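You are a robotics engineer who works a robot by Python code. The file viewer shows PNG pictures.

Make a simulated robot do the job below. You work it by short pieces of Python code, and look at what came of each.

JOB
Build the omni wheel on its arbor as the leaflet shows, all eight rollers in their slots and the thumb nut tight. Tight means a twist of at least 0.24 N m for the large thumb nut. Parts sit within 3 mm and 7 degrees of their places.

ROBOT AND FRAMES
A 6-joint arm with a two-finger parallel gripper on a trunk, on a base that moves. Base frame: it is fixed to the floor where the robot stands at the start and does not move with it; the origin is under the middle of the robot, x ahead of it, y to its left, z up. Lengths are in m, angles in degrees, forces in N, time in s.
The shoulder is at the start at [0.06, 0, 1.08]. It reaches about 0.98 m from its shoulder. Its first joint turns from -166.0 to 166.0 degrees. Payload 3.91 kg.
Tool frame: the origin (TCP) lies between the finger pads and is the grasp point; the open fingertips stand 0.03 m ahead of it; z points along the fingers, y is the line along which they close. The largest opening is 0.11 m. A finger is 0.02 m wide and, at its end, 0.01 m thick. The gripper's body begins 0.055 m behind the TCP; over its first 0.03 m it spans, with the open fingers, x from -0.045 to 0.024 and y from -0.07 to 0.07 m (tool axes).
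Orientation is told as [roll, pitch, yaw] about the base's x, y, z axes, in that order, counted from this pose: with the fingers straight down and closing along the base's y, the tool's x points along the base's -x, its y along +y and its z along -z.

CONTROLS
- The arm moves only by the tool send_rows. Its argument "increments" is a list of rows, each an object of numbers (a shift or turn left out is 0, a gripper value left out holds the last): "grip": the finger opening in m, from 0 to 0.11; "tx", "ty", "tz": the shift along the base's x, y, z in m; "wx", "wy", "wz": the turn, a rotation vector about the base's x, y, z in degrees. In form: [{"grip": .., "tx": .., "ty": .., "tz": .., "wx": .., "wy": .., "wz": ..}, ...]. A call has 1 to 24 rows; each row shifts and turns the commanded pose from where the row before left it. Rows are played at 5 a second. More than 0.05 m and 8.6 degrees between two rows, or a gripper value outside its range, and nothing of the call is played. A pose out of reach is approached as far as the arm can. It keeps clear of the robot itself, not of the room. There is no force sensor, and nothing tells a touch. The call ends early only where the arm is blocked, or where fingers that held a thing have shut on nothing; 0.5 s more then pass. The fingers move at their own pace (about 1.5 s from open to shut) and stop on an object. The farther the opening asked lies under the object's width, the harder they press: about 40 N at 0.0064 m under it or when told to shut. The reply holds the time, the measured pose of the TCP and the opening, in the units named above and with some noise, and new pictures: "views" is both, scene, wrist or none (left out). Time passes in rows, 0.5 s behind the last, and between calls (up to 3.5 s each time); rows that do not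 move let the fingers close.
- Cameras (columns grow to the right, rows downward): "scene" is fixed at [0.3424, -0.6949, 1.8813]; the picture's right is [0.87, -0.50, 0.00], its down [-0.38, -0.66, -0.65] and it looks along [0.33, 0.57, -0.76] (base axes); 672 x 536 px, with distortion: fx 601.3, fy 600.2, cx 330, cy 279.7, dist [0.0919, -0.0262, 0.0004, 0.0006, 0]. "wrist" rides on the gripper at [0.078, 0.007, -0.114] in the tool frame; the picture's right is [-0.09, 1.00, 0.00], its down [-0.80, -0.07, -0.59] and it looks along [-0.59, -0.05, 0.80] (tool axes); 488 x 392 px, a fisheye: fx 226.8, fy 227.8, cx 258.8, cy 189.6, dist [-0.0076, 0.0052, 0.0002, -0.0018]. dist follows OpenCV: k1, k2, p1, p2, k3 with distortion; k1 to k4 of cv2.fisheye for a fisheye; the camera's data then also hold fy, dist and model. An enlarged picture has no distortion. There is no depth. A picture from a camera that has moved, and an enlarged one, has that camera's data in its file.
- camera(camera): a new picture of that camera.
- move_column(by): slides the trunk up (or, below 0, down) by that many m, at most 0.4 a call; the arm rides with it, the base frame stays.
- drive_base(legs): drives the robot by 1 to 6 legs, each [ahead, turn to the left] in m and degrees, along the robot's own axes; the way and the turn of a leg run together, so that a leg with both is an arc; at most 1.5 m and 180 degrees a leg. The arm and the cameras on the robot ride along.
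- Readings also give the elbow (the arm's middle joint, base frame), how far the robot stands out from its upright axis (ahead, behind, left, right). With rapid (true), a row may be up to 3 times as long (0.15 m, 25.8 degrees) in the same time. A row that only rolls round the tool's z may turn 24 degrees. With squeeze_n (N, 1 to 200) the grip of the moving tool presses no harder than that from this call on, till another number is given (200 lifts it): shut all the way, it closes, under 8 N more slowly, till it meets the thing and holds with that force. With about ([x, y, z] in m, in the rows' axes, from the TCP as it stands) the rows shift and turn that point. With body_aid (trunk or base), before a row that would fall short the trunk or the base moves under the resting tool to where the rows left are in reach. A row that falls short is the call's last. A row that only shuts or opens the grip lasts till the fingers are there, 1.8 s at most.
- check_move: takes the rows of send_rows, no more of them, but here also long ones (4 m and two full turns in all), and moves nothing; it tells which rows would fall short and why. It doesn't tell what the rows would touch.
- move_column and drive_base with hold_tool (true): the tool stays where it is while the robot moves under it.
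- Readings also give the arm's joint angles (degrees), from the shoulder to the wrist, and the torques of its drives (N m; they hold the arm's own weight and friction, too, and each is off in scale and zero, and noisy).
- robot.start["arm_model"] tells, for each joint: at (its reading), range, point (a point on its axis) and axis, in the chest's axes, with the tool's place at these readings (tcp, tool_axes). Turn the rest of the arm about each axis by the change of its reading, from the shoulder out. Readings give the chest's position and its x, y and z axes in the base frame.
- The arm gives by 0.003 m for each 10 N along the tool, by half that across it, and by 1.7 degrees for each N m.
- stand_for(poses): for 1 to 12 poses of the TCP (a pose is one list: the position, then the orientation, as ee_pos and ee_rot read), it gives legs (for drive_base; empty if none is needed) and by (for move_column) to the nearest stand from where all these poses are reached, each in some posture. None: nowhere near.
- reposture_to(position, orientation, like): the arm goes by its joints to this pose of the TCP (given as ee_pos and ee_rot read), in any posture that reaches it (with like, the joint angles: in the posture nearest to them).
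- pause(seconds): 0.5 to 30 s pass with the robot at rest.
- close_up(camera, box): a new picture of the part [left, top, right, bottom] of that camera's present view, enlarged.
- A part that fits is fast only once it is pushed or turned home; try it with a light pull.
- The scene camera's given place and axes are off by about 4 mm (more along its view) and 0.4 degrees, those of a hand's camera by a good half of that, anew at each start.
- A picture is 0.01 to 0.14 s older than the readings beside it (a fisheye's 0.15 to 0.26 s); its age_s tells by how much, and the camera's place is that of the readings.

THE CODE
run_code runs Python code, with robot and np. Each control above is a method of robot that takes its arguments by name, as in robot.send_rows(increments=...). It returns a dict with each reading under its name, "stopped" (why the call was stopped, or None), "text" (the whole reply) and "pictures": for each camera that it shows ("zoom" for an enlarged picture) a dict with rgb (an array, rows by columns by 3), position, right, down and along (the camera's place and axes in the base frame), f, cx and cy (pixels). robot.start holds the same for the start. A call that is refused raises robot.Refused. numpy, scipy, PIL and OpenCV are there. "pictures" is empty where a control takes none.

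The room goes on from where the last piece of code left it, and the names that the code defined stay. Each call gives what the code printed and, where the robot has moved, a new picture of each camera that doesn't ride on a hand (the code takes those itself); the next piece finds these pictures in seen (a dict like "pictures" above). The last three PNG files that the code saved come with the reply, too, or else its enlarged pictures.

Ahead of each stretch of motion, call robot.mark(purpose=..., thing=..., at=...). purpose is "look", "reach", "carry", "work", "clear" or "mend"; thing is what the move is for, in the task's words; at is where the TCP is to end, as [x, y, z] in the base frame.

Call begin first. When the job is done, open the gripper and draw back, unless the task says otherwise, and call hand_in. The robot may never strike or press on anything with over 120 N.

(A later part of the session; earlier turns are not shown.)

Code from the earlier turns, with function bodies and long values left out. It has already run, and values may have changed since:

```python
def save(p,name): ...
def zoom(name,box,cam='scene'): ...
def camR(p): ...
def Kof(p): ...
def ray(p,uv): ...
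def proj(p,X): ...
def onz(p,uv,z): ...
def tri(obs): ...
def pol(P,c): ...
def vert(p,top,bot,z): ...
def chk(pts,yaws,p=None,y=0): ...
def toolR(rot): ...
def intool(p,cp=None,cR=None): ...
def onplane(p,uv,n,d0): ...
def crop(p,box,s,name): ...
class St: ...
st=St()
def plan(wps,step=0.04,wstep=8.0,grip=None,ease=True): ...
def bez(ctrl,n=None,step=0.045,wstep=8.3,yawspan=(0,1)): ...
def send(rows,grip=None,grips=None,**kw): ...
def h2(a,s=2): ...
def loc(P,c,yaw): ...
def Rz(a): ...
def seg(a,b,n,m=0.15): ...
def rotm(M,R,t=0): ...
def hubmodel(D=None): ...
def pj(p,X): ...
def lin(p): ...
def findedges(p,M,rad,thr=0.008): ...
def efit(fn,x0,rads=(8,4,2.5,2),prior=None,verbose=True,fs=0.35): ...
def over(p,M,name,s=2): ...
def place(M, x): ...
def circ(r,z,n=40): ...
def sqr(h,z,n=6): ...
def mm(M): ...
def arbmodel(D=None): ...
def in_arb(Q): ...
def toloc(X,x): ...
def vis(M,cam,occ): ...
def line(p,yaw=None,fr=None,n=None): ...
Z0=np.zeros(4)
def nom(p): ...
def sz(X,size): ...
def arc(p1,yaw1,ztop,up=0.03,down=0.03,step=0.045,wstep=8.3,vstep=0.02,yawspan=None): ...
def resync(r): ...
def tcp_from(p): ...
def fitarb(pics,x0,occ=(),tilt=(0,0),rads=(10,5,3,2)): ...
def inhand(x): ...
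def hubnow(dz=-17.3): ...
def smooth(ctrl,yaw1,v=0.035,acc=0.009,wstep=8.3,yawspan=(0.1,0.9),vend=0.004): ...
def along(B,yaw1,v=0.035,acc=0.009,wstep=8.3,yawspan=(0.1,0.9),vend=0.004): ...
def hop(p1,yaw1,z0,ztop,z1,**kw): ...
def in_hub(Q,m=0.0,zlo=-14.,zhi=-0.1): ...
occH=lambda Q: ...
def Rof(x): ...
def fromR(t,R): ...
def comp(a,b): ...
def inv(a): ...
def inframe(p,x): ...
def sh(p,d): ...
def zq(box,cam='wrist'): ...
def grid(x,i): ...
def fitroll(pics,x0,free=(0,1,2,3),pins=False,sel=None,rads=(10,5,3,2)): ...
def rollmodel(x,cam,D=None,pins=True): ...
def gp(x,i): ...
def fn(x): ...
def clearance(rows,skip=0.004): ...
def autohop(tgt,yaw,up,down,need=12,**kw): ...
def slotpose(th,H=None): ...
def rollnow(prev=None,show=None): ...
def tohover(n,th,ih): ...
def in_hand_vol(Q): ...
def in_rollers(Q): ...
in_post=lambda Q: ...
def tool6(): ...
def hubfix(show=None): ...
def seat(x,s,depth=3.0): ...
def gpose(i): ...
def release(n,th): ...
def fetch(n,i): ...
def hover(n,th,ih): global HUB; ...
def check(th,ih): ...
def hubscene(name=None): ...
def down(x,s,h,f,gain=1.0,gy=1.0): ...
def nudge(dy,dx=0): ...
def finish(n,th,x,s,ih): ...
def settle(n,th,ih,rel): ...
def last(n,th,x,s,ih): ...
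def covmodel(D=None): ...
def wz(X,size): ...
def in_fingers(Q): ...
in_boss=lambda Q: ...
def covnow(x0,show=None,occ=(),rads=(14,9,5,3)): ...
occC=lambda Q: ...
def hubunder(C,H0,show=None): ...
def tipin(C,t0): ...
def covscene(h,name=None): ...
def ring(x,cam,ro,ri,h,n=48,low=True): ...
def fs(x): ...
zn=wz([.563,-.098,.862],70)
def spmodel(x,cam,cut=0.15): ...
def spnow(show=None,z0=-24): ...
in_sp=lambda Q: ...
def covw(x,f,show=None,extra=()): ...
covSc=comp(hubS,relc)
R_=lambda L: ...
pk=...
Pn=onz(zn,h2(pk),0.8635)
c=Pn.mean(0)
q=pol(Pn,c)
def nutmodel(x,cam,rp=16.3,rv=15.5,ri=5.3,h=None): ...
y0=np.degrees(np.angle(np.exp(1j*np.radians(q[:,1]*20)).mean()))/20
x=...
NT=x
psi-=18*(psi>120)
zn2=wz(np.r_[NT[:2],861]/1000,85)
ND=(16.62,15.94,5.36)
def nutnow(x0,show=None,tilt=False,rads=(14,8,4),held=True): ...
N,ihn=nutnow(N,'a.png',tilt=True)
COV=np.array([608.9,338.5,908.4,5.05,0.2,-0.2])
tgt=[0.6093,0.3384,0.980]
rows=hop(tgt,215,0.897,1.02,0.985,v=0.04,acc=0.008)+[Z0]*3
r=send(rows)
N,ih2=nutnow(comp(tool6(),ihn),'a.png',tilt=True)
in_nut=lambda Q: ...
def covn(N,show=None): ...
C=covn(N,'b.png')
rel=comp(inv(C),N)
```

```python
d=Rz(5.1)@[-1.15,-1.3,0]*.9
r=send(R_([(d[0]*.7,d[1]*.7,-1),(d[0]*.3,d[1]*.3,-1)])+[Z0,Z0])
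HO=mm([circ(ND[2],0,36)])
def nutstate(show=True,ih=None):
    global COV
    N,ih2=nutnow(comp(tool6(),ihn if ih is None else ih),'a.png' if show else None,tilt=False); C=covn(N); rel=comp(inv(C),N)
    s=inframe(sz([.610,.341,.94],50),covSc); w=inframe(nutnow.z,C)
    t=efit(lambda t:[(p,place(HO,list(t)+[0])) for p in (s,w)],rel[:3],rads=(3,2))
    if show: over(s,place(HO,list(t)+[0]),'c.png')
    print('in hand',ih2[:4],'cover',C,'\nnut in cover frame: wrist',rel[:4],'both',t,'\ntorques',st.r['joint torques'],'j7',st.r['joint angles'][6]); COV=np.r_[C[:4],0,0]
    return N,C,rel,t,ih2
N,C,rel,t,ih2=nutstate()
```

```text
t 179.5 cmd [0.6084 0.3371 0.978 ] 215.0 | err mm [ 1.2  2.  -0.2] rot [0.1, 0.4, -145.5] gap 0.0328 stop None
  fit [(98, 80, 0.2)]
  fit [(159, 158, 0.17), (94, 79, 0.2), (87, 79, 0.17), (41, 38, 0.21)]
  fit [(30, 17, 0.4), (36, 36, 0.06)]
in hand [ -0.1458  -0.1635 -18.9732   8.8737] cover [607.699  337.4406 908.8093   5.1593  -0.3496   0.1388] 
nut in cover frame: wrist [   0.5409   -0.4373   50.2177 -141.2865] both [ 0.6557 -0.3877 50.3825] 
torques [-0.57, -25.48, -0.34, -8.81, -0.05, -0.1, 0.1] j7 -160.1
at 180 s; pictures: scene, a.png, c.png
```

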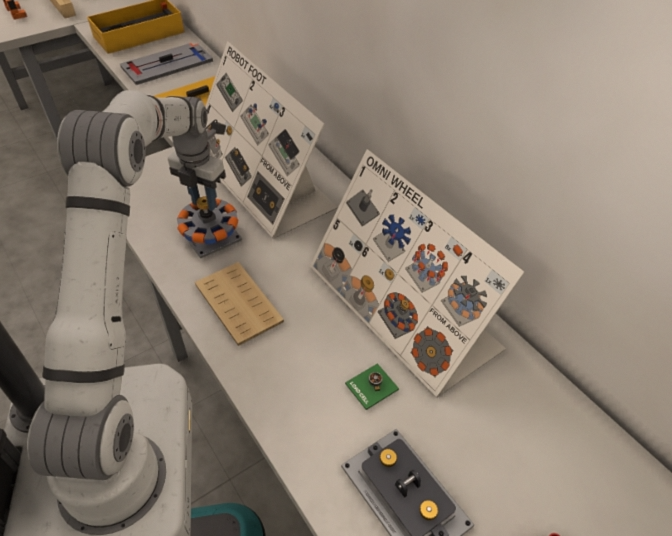

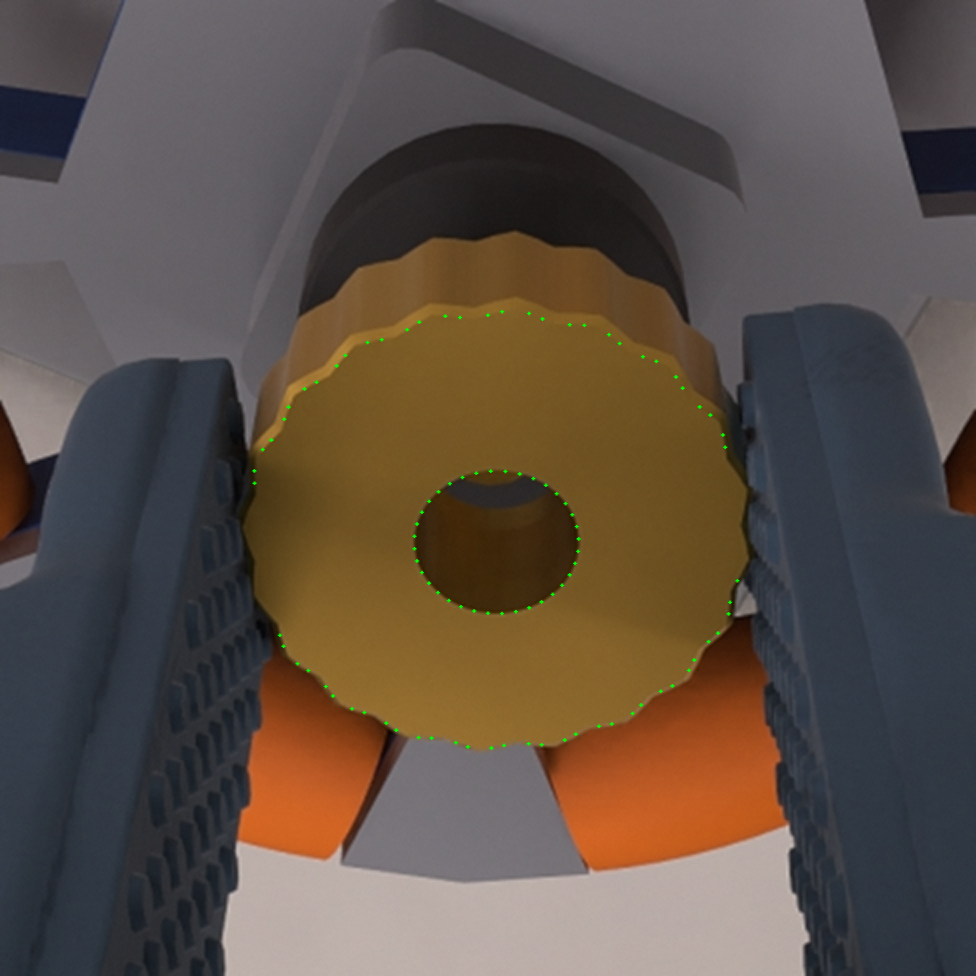

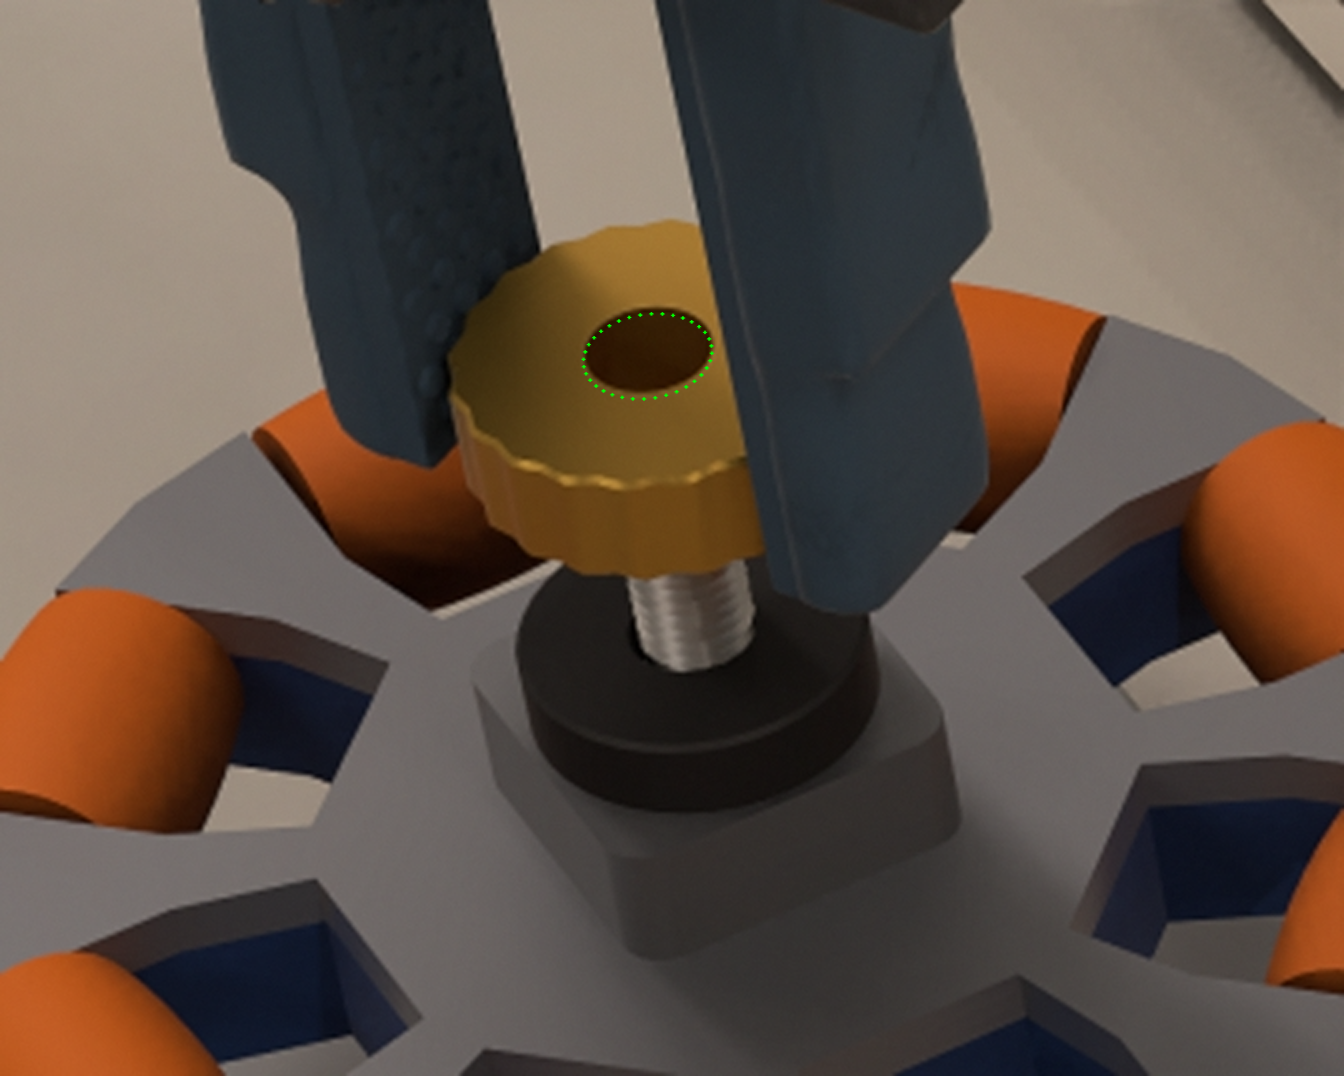

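```python
r=send(R_([(-.2,.25,-1),(-.05,.05,-1.5),(0,0,-1.5),(0,0,-1)])+[Z0,Z0])
N,C,rel,t,ih2=nutstate()
```

```text
t 180.8 cmd [0.6081 0.3374 0.973 ] 215.0 | err mm [ 1.2  1.4 -0.7] rot [0.1, 0.4, -145.5] gap 0.0328 stop None
  fit [(95, 73, 0.21)]
  fit [(159, 158, 0.16), (88, 76, 0.19), (88, 80, 0.14), (22, 22, 0.13)]
  fit [(36, 36, 0.17), (35, 34, 0.14)]
in hand [ -0.1917  -0.1564 -18.8786   8.7791] cover [608.207  336.9861 908.5226   5.1504  -0.3805   0.1416] 
nut in cover frame: wrist [  -0.0935    0.4018   45.6022 -141.3723] both [ 0.1817  0.5317 46.0568] 
torques [-0.95, -25.77, -0.6, -8.46, -0.03, -0.2, 0.08] j7 -160.0
at 181 s; pictures: scene, a.png, c.png
```

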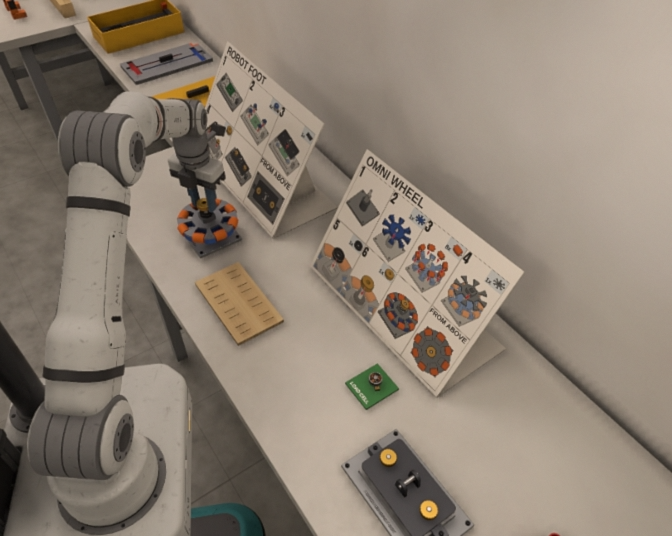

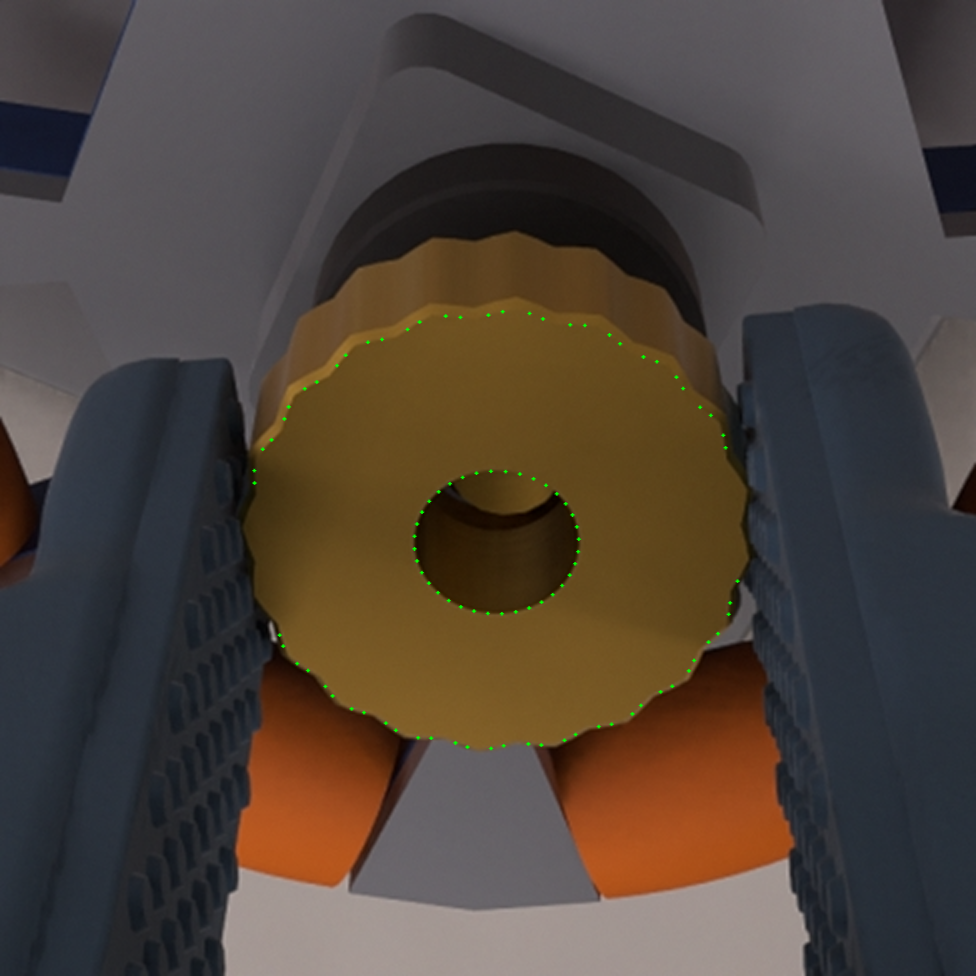

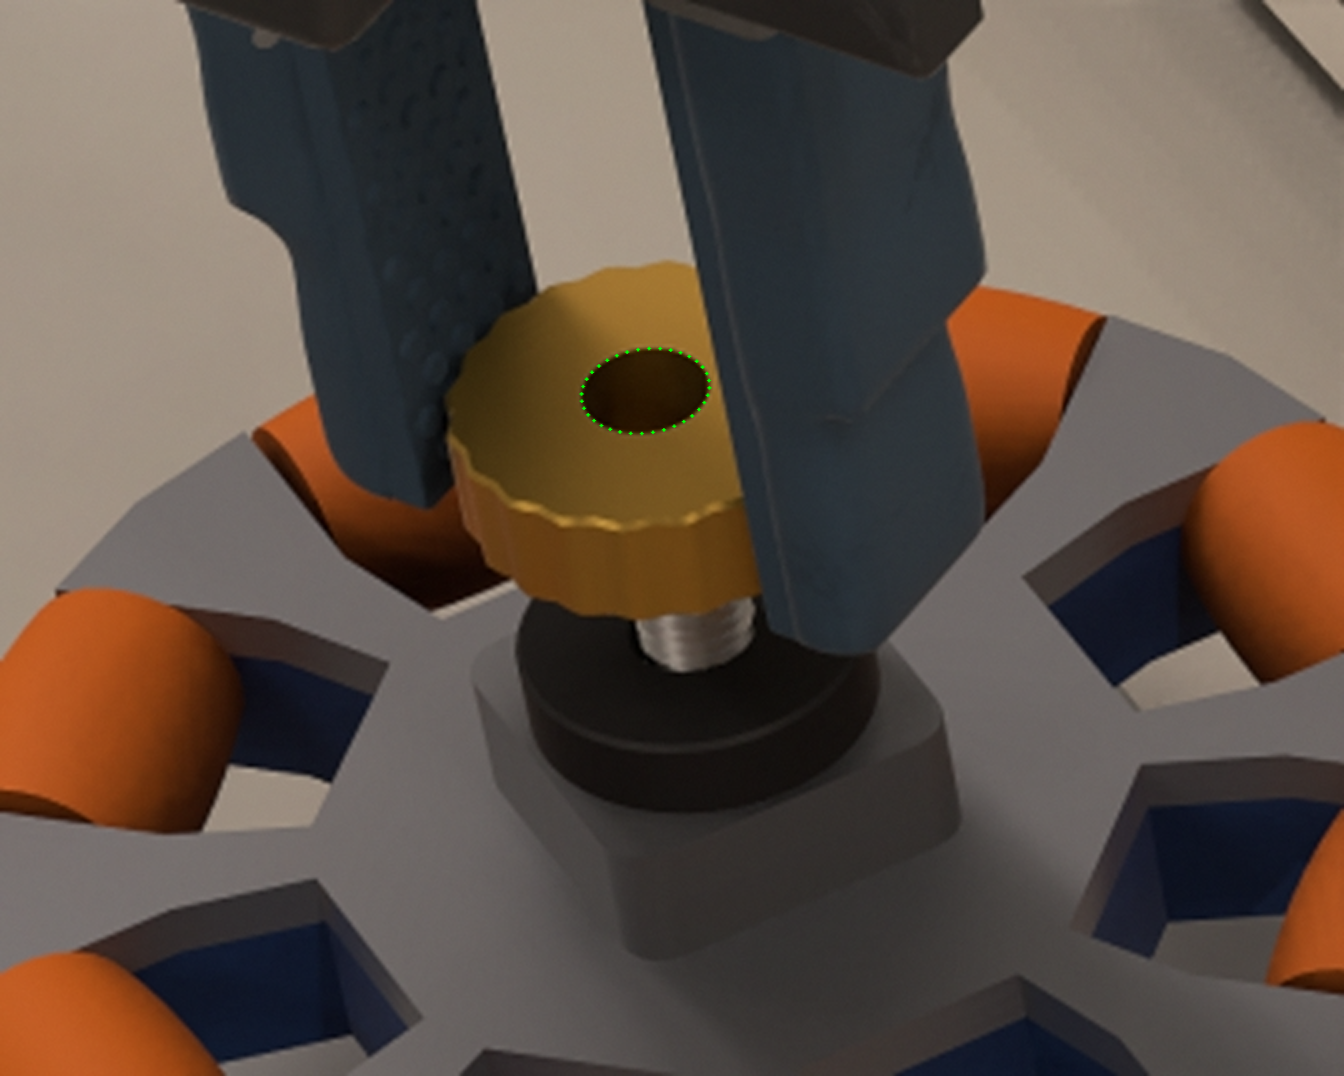

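```python
for k in range(3):
    z0=t[2]
    r=send(R_([(.15*(k==0),-.25*(k==0),-.8),(0,0,-1.4),(0,0,-.8)])+[Z0,Z0])
    N,C,rel,t,ih2=nutstate()
    if z0-t[2]<2.0 or r['joint torques'][1]>-23.8: break
```

```text
t 181.9 cmd [0.6083 0.3372 0.97  ] 215.0 | err mm [ 0.7  1.6 -2.4] rot [0.1, 0.4, -145.5] gap 0.0328 stop None
  fit [(94, 73, 0.23)]
  fit [(157, 156, 0.17), (86, 73, 0.17), (85, 76, 0.15), (17, 17, 0.34)]
  fit [(36, 30, 0.28), (36, 35, 0.21)]
in hand [ -0.1749  -0.1534 -18.914    8.7559] cover [608.4343 337.3422 909.4065   5.1587  -0.444    0.1751] 
nut in cover frame: wrist [  -0.2546   -0.2246   41.6783 -141.4043] both [ 0.0362 -0.0501 42.2263] 
torques [-0.82, -25.71, -0.52, -8.4, -0.04, -0.07, 0.09] j7 -160.0
t 183.0 cmd [0.6083 0.3372 0.967 ] 215.0 | err mm [0.8 0.9 0.7] rot [0.2, 0.4, -145.5] gap 0.0328 stop None
  fit [(97, 75, 0.24)]
  fit [(157, 154, 0.16), (85, 72, 0.17), (85, 76, 0.15), (17, 17, 0.2)]
  fit [(36, 34, 0.16), (36, 36, 0.16)]
in hand [ -0.2856  -0.1534 -18.9689   8.7725] cover [608.1174 337.3629 907.5601   5.1312  -0.3895   0.1589] 
nut in cover frame: wrist [   0.1747   -0.1722   40.4716 -141.3598] both [ 0.3902 -0.0543 40.8419] 
torques [-0.82, -23.54, -0.7, -7.59, -0.05, -0.21, 0.1] j7 -160.0
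at 183 s; pictures: scene, a.png, c.png
```

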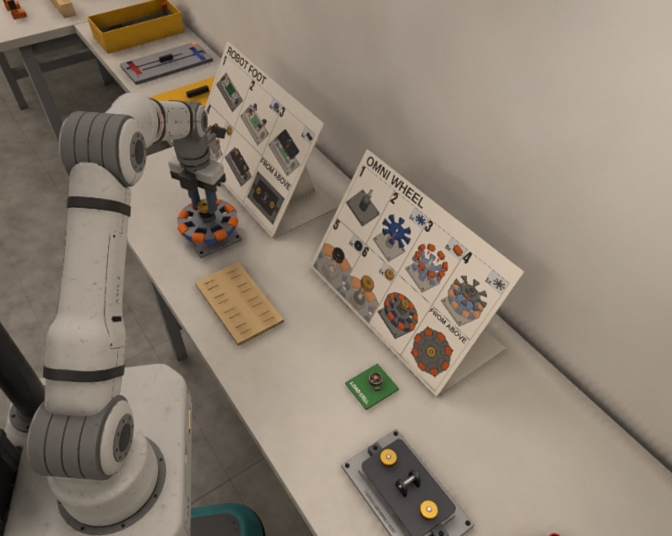

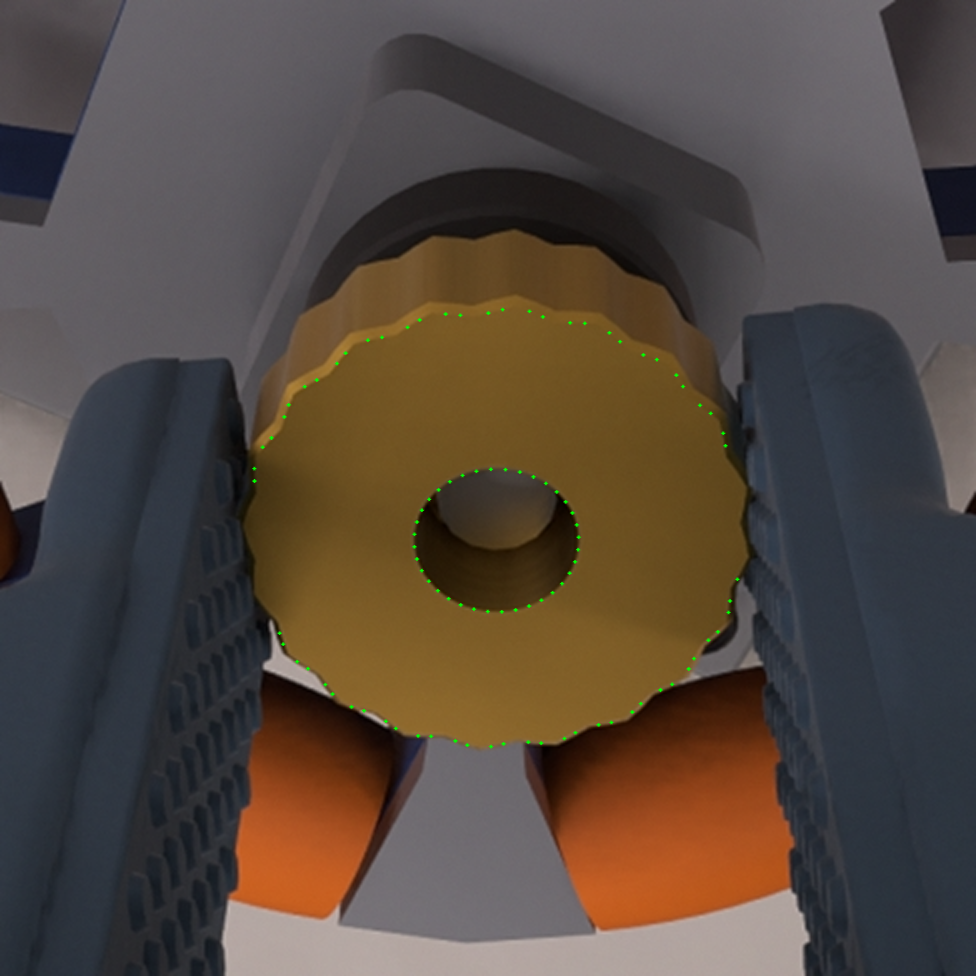

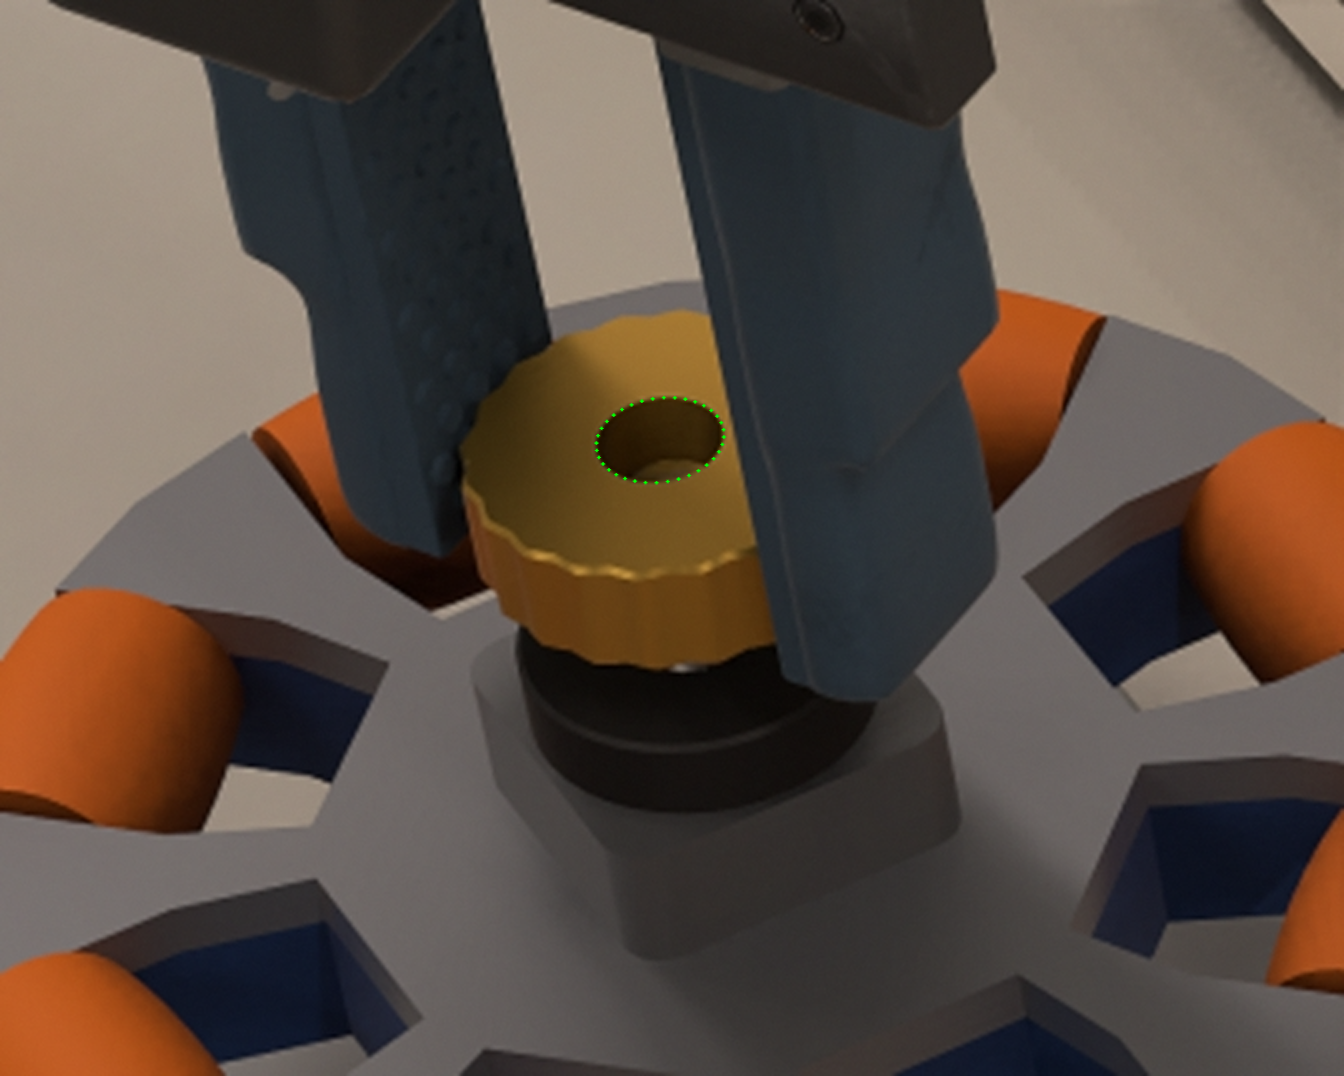

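```python
robot.mark(purpose='work',thing='thumb nut',at=[0.6083,0.3372,0.9615])
def roll(angles,tail=2,**kw): return send([np.array([0,0,0,a]) for a in angles]+[Z0]*tail,**kw)
z0=t[2]
r=roll([-12,-23.5,-23.5,-23.5,-23.5,-14])
N,C,rel,t,ih2=nutstate(); print('lead per turn',(z0-t[2])*3)
```

```text
t 184.7 cmd [0.6083 0.3372 0.967 ] 95.0 | err mm [1.8 2.7 0.9] rot [0.1, 0.2, 94.6] gap 0.0328 stop None
  fit [(99, 87, 0.14)]
  fit [(158, 130, 0.15), (64, 63, 0.18), (76, 72, 0.17), (20, 19, 0.21)]
  fit [(36, 36, 0.21), (36, 35, 0.17)]
in hand [ -0.1914  -0.1761 -19.1756   9.0408] cover [607.9442 337.0421 907.9262   3.4828   0.2495   0.2901] 
nut in cover frame: wrist [  0.3274   0.1293  39.9001 100.5592] both [ 0.2851 -0.2558 40.5394] 
torques [-0.35, -24.35, -0.11, -6.26, 0.0, 0.96, 0.1] j7 -40.2
lead per turn 0.9074086708438855
at 185 s; pictures: scene, a.png, c.png
```

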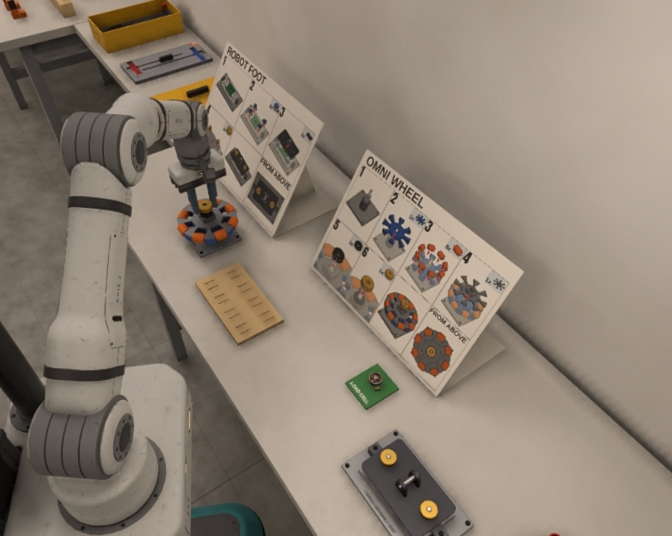

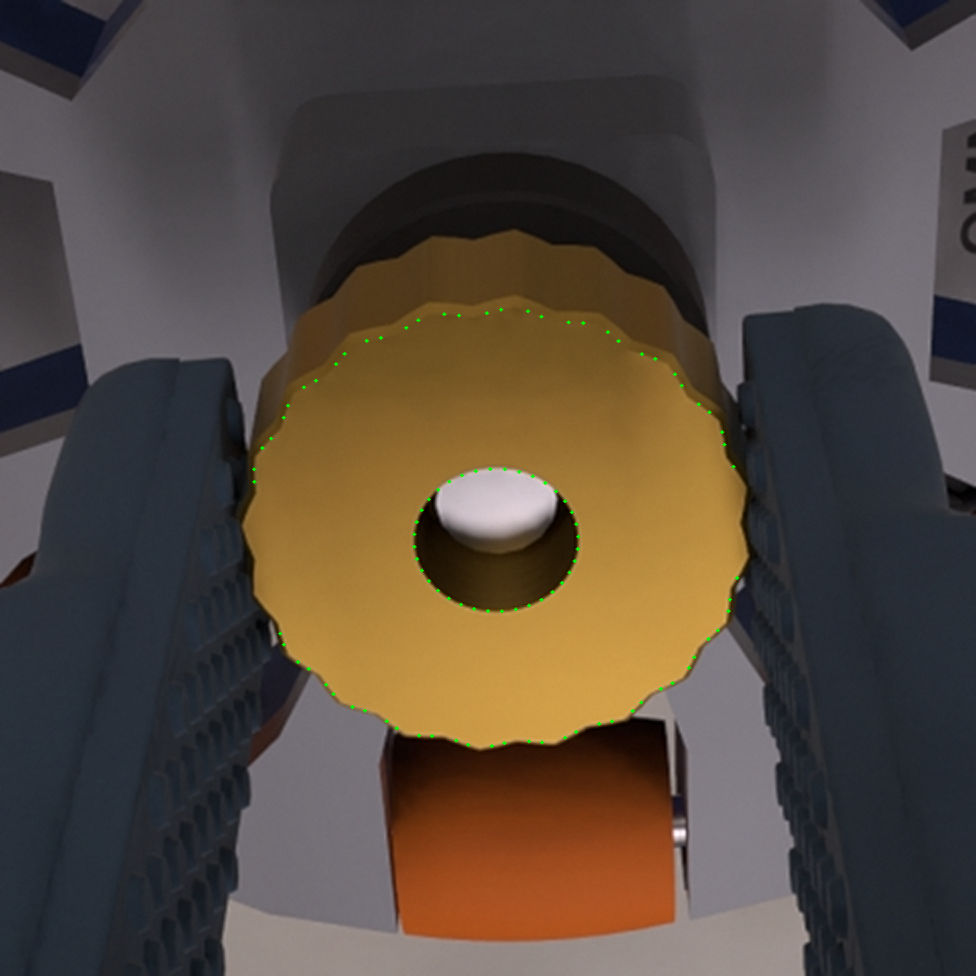

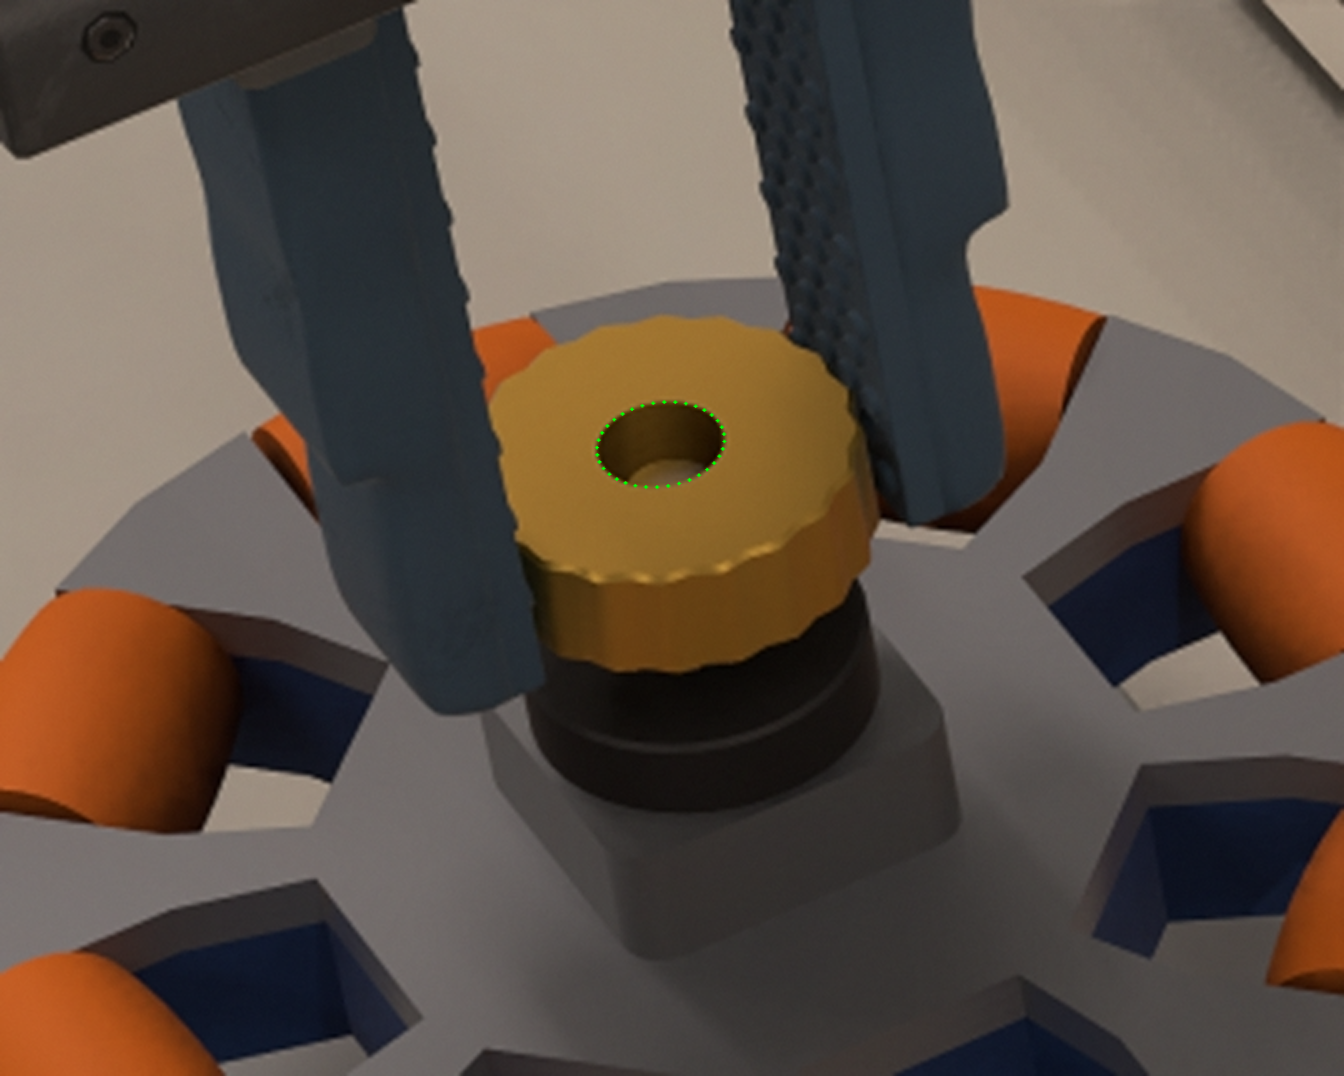

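```python
def nutz(z0,name=None):
    s=inframe(sz([.610,.341,.94],50),covSc)
    x=efit(lambda t:[(s,place(HO,[t[0],-0.05,t[1],0]))],[.38,z0],rads=(5,3,2))
    if name: over(s,place(HO,[x[0],-.05,x[1],0]),name)
    return x
def stroke(total,dxy=(0,0),lead=1.5,dz=None):
    sg=np.sign(total); a=abs(total)-16; n=int(np.ceil(a/23.8)); dz=total/360*lead if dz is None else dz
    return R_([(dxy[0],dxy[1],dz/2,8*sg)])+[np.array([0,0,0,sg*a/n])]*n+R_([(0,0,dz/2,8*sg)])
def regrip(back,look=False):
    r=robot.send_rows(increments=[dict(grip=0.042)]); st.r=r; assert r['finger_gap']>0.037,r['finger_gap']
    rows=stroke(back,dz=0)
    r=send(rows+[Z0]*5,grips={len(rows)+1:0.0}); assert not r['stopped'] and abs(r['finger_gap']-0.033)<0.001; print(r['joint torques'],r['joint angles'][6]); return r
r=send(stroke(-207,dxy=(.35,.5),dz=-.3)); print(r['joint torques'],r['joint angles'][6]); assert not r['stopped']
regrip(332); print('nut top',nutz(39.5,'c.png'))
N,ih2=nutnow(comp(tool6(),ihn),'a.png'); print(ih2)
```

```text
t 187.4 cmd [0.6086 0.3377 0.9667] -112.0 | err mm [ 1.9 -0.5  0.8] rot [0.2, 0.3, -112.5] gap 0.0328 stop None
[-1.17, -25.58, -0.43, -10.11, 0.22, -0.55, 0.11] 166.9
t 192.7 cmd [0.6086 0.3377 0.9667] 220.0 | err mm [0.5 1.2 0. ] rot [0.1, 0.2, -140.0] gap 0.0331 stop None
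[-1.87, -25.13, -0.41, -8.19, 0.26, -0.18, 0.1] -165.3
  fit [(36, 36, 0.17)]
nut top [ 0.3701 39.4814]
  fit [(98, 83, 0.28)]
[  0.006   -0.1419 -19.2673   0.5719   0.       0.    ]
at 193 s; pictures: scene, c.png, a.png
```

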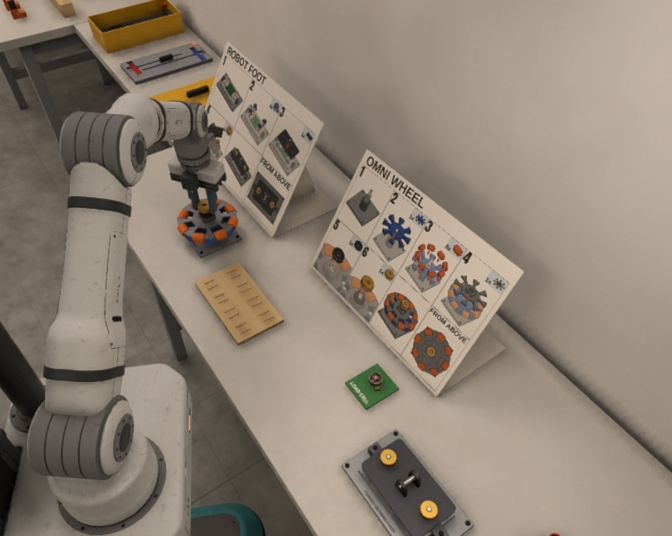

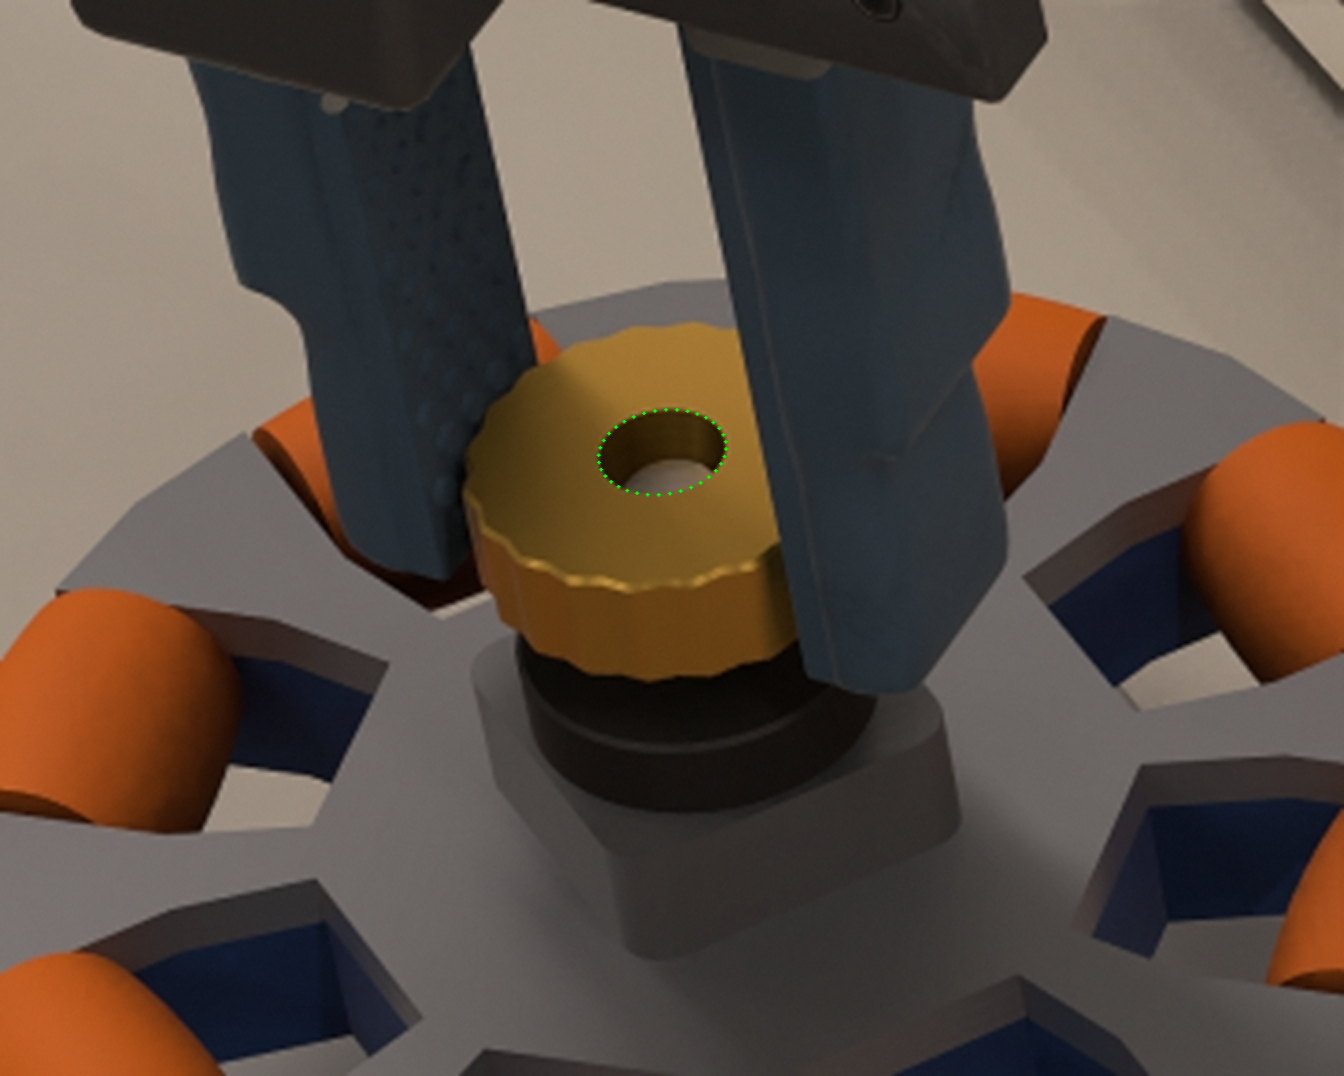

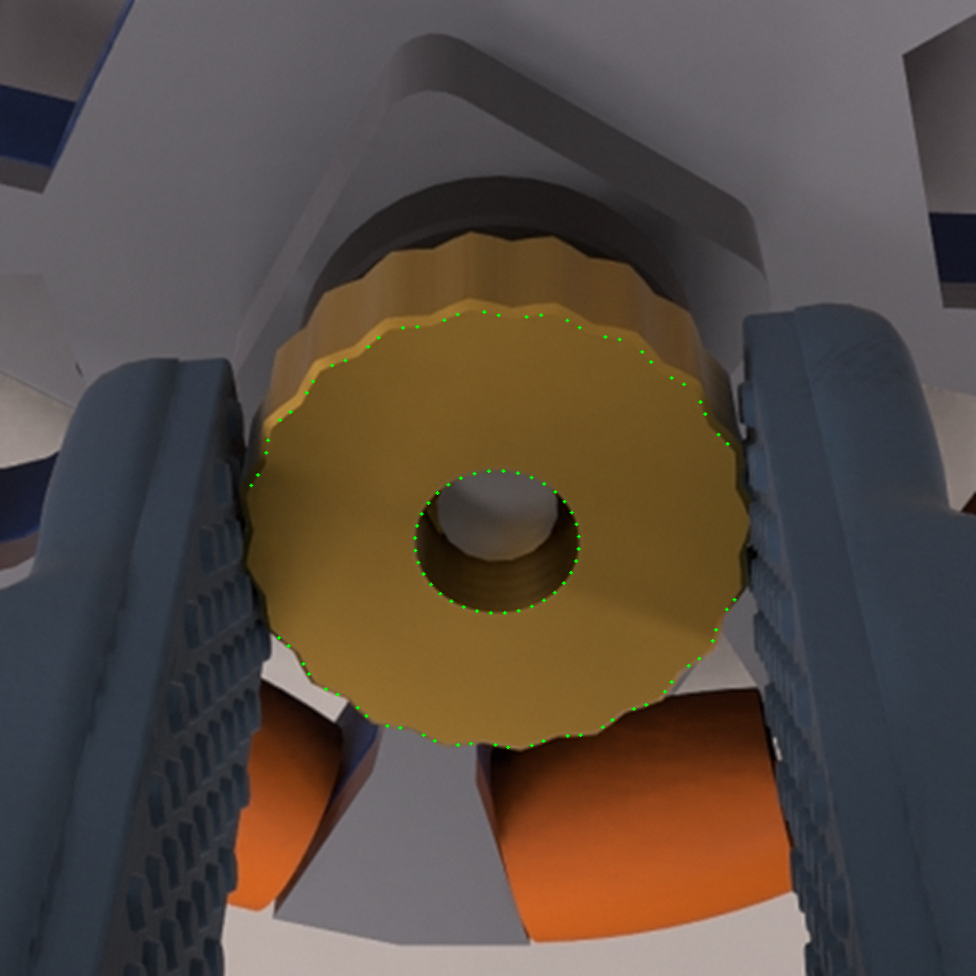

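```python
zt=39.48
for k in range(3):
    r=send(stroke(-332)); print(r['joint torques'],r['joint angles'][6]); assert not r['stopped'] and abs(r['joint torques'][6])<0.25
    regrip(332); x=nutz(zt-1.38,'c.png'); print('nut top',x); assert abs(zt-1.38-x[1])<0.3; zt=x[1]
N,ih2=nutnow(comp(tool6(),ihn),'a.png'); print(ih2)
```

```text
t 196.5 cmd [0.6086 0.3377 0.9653] -112.0 | err mm [2.7 1.4 0.4] rot [0.1, 0.2, -112.3] gap 0.0331 stop None
[-0.83, -25.0, -0.53, -8.34, -0.04, -0.19, 0.11] 166.7
t 201.9 cmd [0.6086 0.3377 0.9653] 220.0 | err mm [2.5 1.7 0.4] rot [0.3, 0.2, -140.3] gap 0.0329 stop None
[-2.55, -24.65, -0.32, -8.15, 0.43, -0.09, 0.03] -165.2
  fit [(36, 36, 0.11)]
nut top [ 0.3424 38.0958]
t 205.7 cmd [0.6086 0.3377 0.9639] -112.0 | err mm [ 1.8 -0.5  0.4] rot [0.2, 0.3, -112.4] gap 0.0329 stop None
[-1.08, -25.08, -0.26, -7.92, -0.03, -0.31, 0.07] 166.7
t 211.0 cmd [0.6086 0.3377 0.9639] 220.0 | err mm [ 1.8 -0.3  0.4] rot [0.0, 0.0, -140.0] gap 0.0329 stop None
[-1.07, -24.18, -0.42, -7.24, -0.02, -0.37, 0.08] -165.6
  fit [(36, 34, 0.15)]
nut top [ 0.3512 36.7053]
t 214.6 cmd [0.6086 0.3377 0.9626] -112.0 | err mm [2.2 0.4 0.1] rot [-0.1, 0.3, -112.0] gap 0.0329 stop None
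[-0.71, -22.96, -0.54, -7.67, 0.15, 0.02, 0.09] 166.4
t 220.1 cmd [0.6086 0.3377 0.9626] 220.0 | err mm [0.6 0.6 0.2] rot [0.3, 0.2, -140.3] gap 0.0333 stop None
[-0.81, -24.61, -0.63, -8.06, 0.12, -0.24, 0.0] -165.1
  fit [(36, 35, 0.24)]
nut top [ 0.353  35.3558]
  fit [(96, 83, 0.21)]
[ -0.3991  -0.136  -19.4604  12.4841   0.       0.    ]
at 220 s; pictures: scene, c.png, a.png
```

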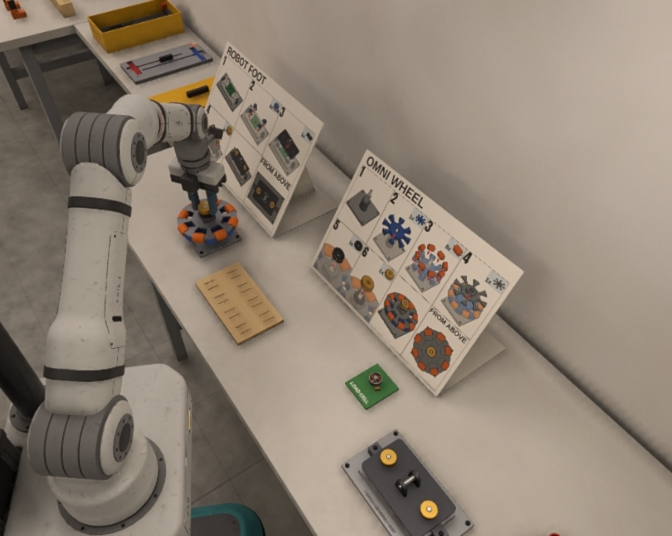

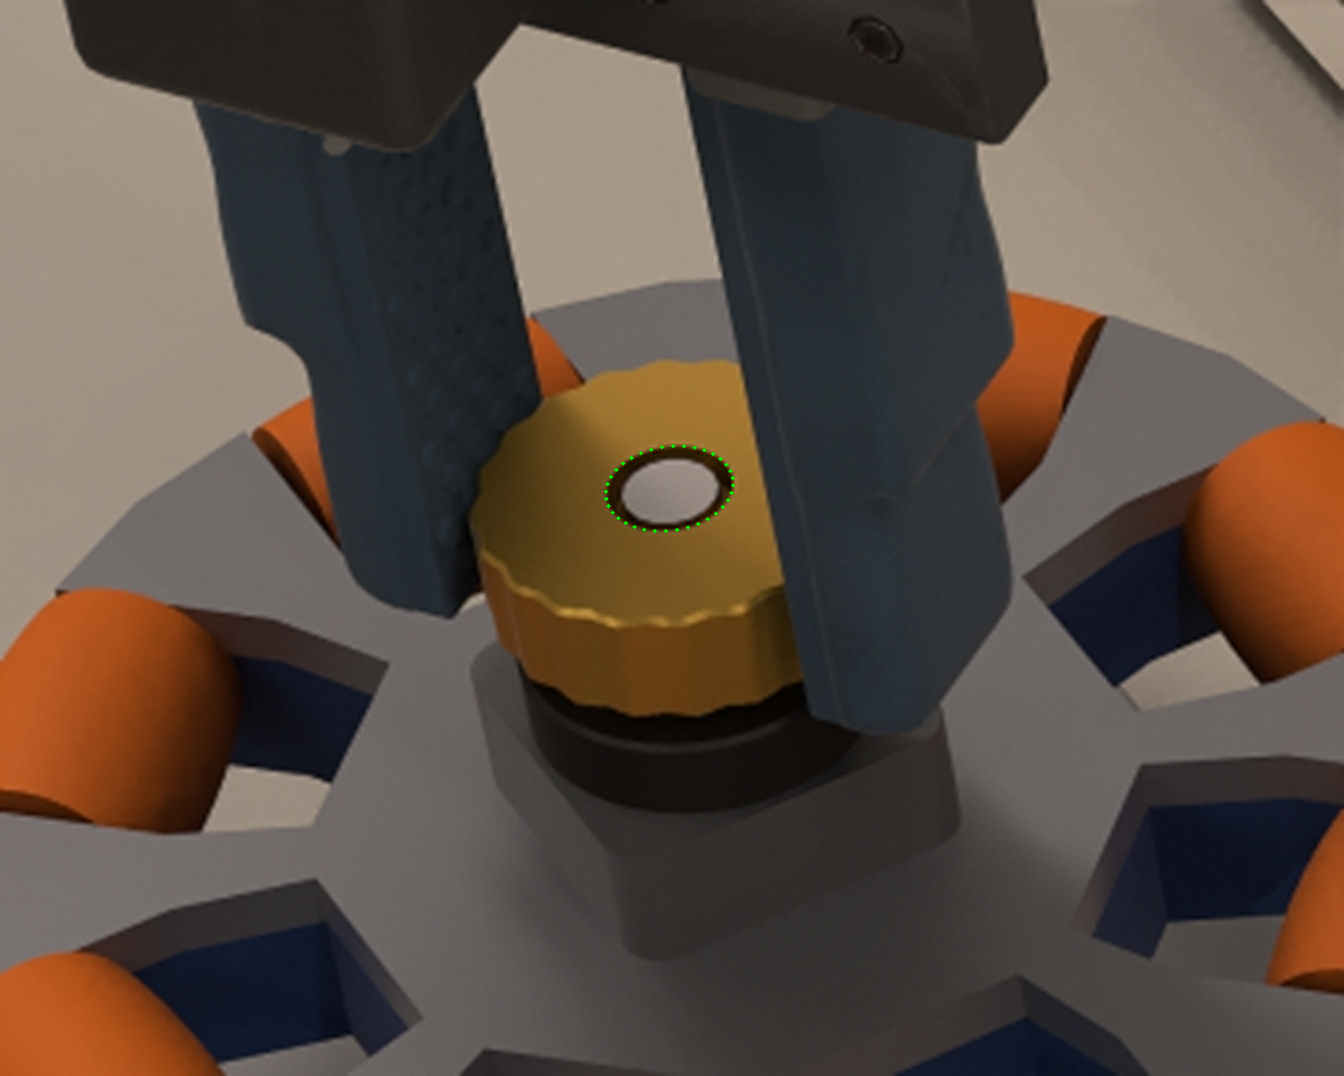

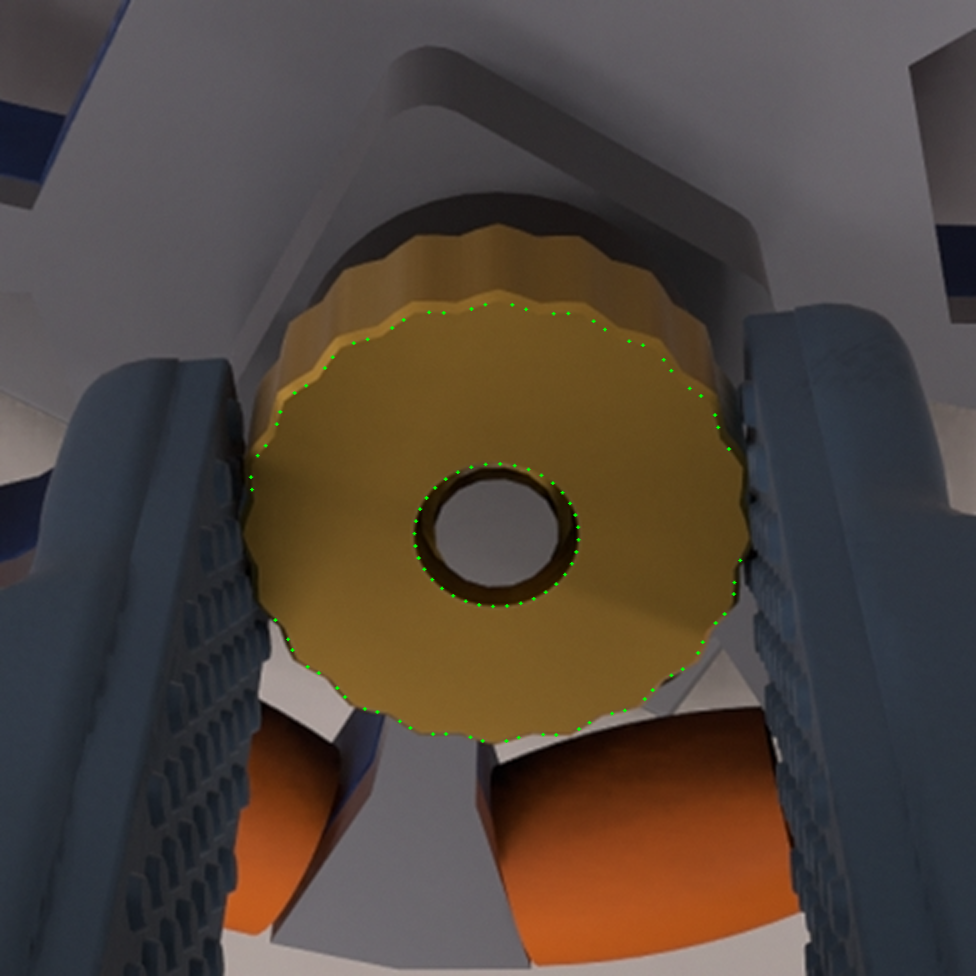

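```python
print('idle j7 torque',np.mean([l[2]['joint torques'][6] for l in st.log]),np.std([l[2]['joint torques'][6] for l in st.log]))
r=send(stroke(-264,dz=-1.0)+[Z0]); print(r['joint torques'],r['joint angles'][6])
while r['joint torques'][6]<0.22 and st.yaw>-112 and not r['stopped']:
    r=roll([max(-12,-113-st.yaw)],tail=0); print(r['joint torques'],r['joint angles'][6])
robot.pause(seconds=0.5)
print('nut top',nutz(34.1,'c.png')); N,ih3=nutnow(comp(tool6(),ih2),'a.png'); print(ih3)
```

```text
idle j7 torque 0.0632857142857143 0.03280772681511949
t 223.1 cmd [0.6086 0.3377 0.9616] -44.0 | err mm [0.8 1.1 0. ] rot [0.0, 0.2, -43.6] gap 0.0326 stop None
[-1.23, -24.24, -0.32, -8.41, 0.57, -0.06, 0.51] 97.8
  fit [(20, 15, 0.14)]
nut top [ 0.3339 34.6397]
  fit [(98, 93, 0.1)]
[  1.2985  -0.1506 -19.3226  19.416    0.       0.    ]
at 224 s; pictures: scene, c.png, a.png
```

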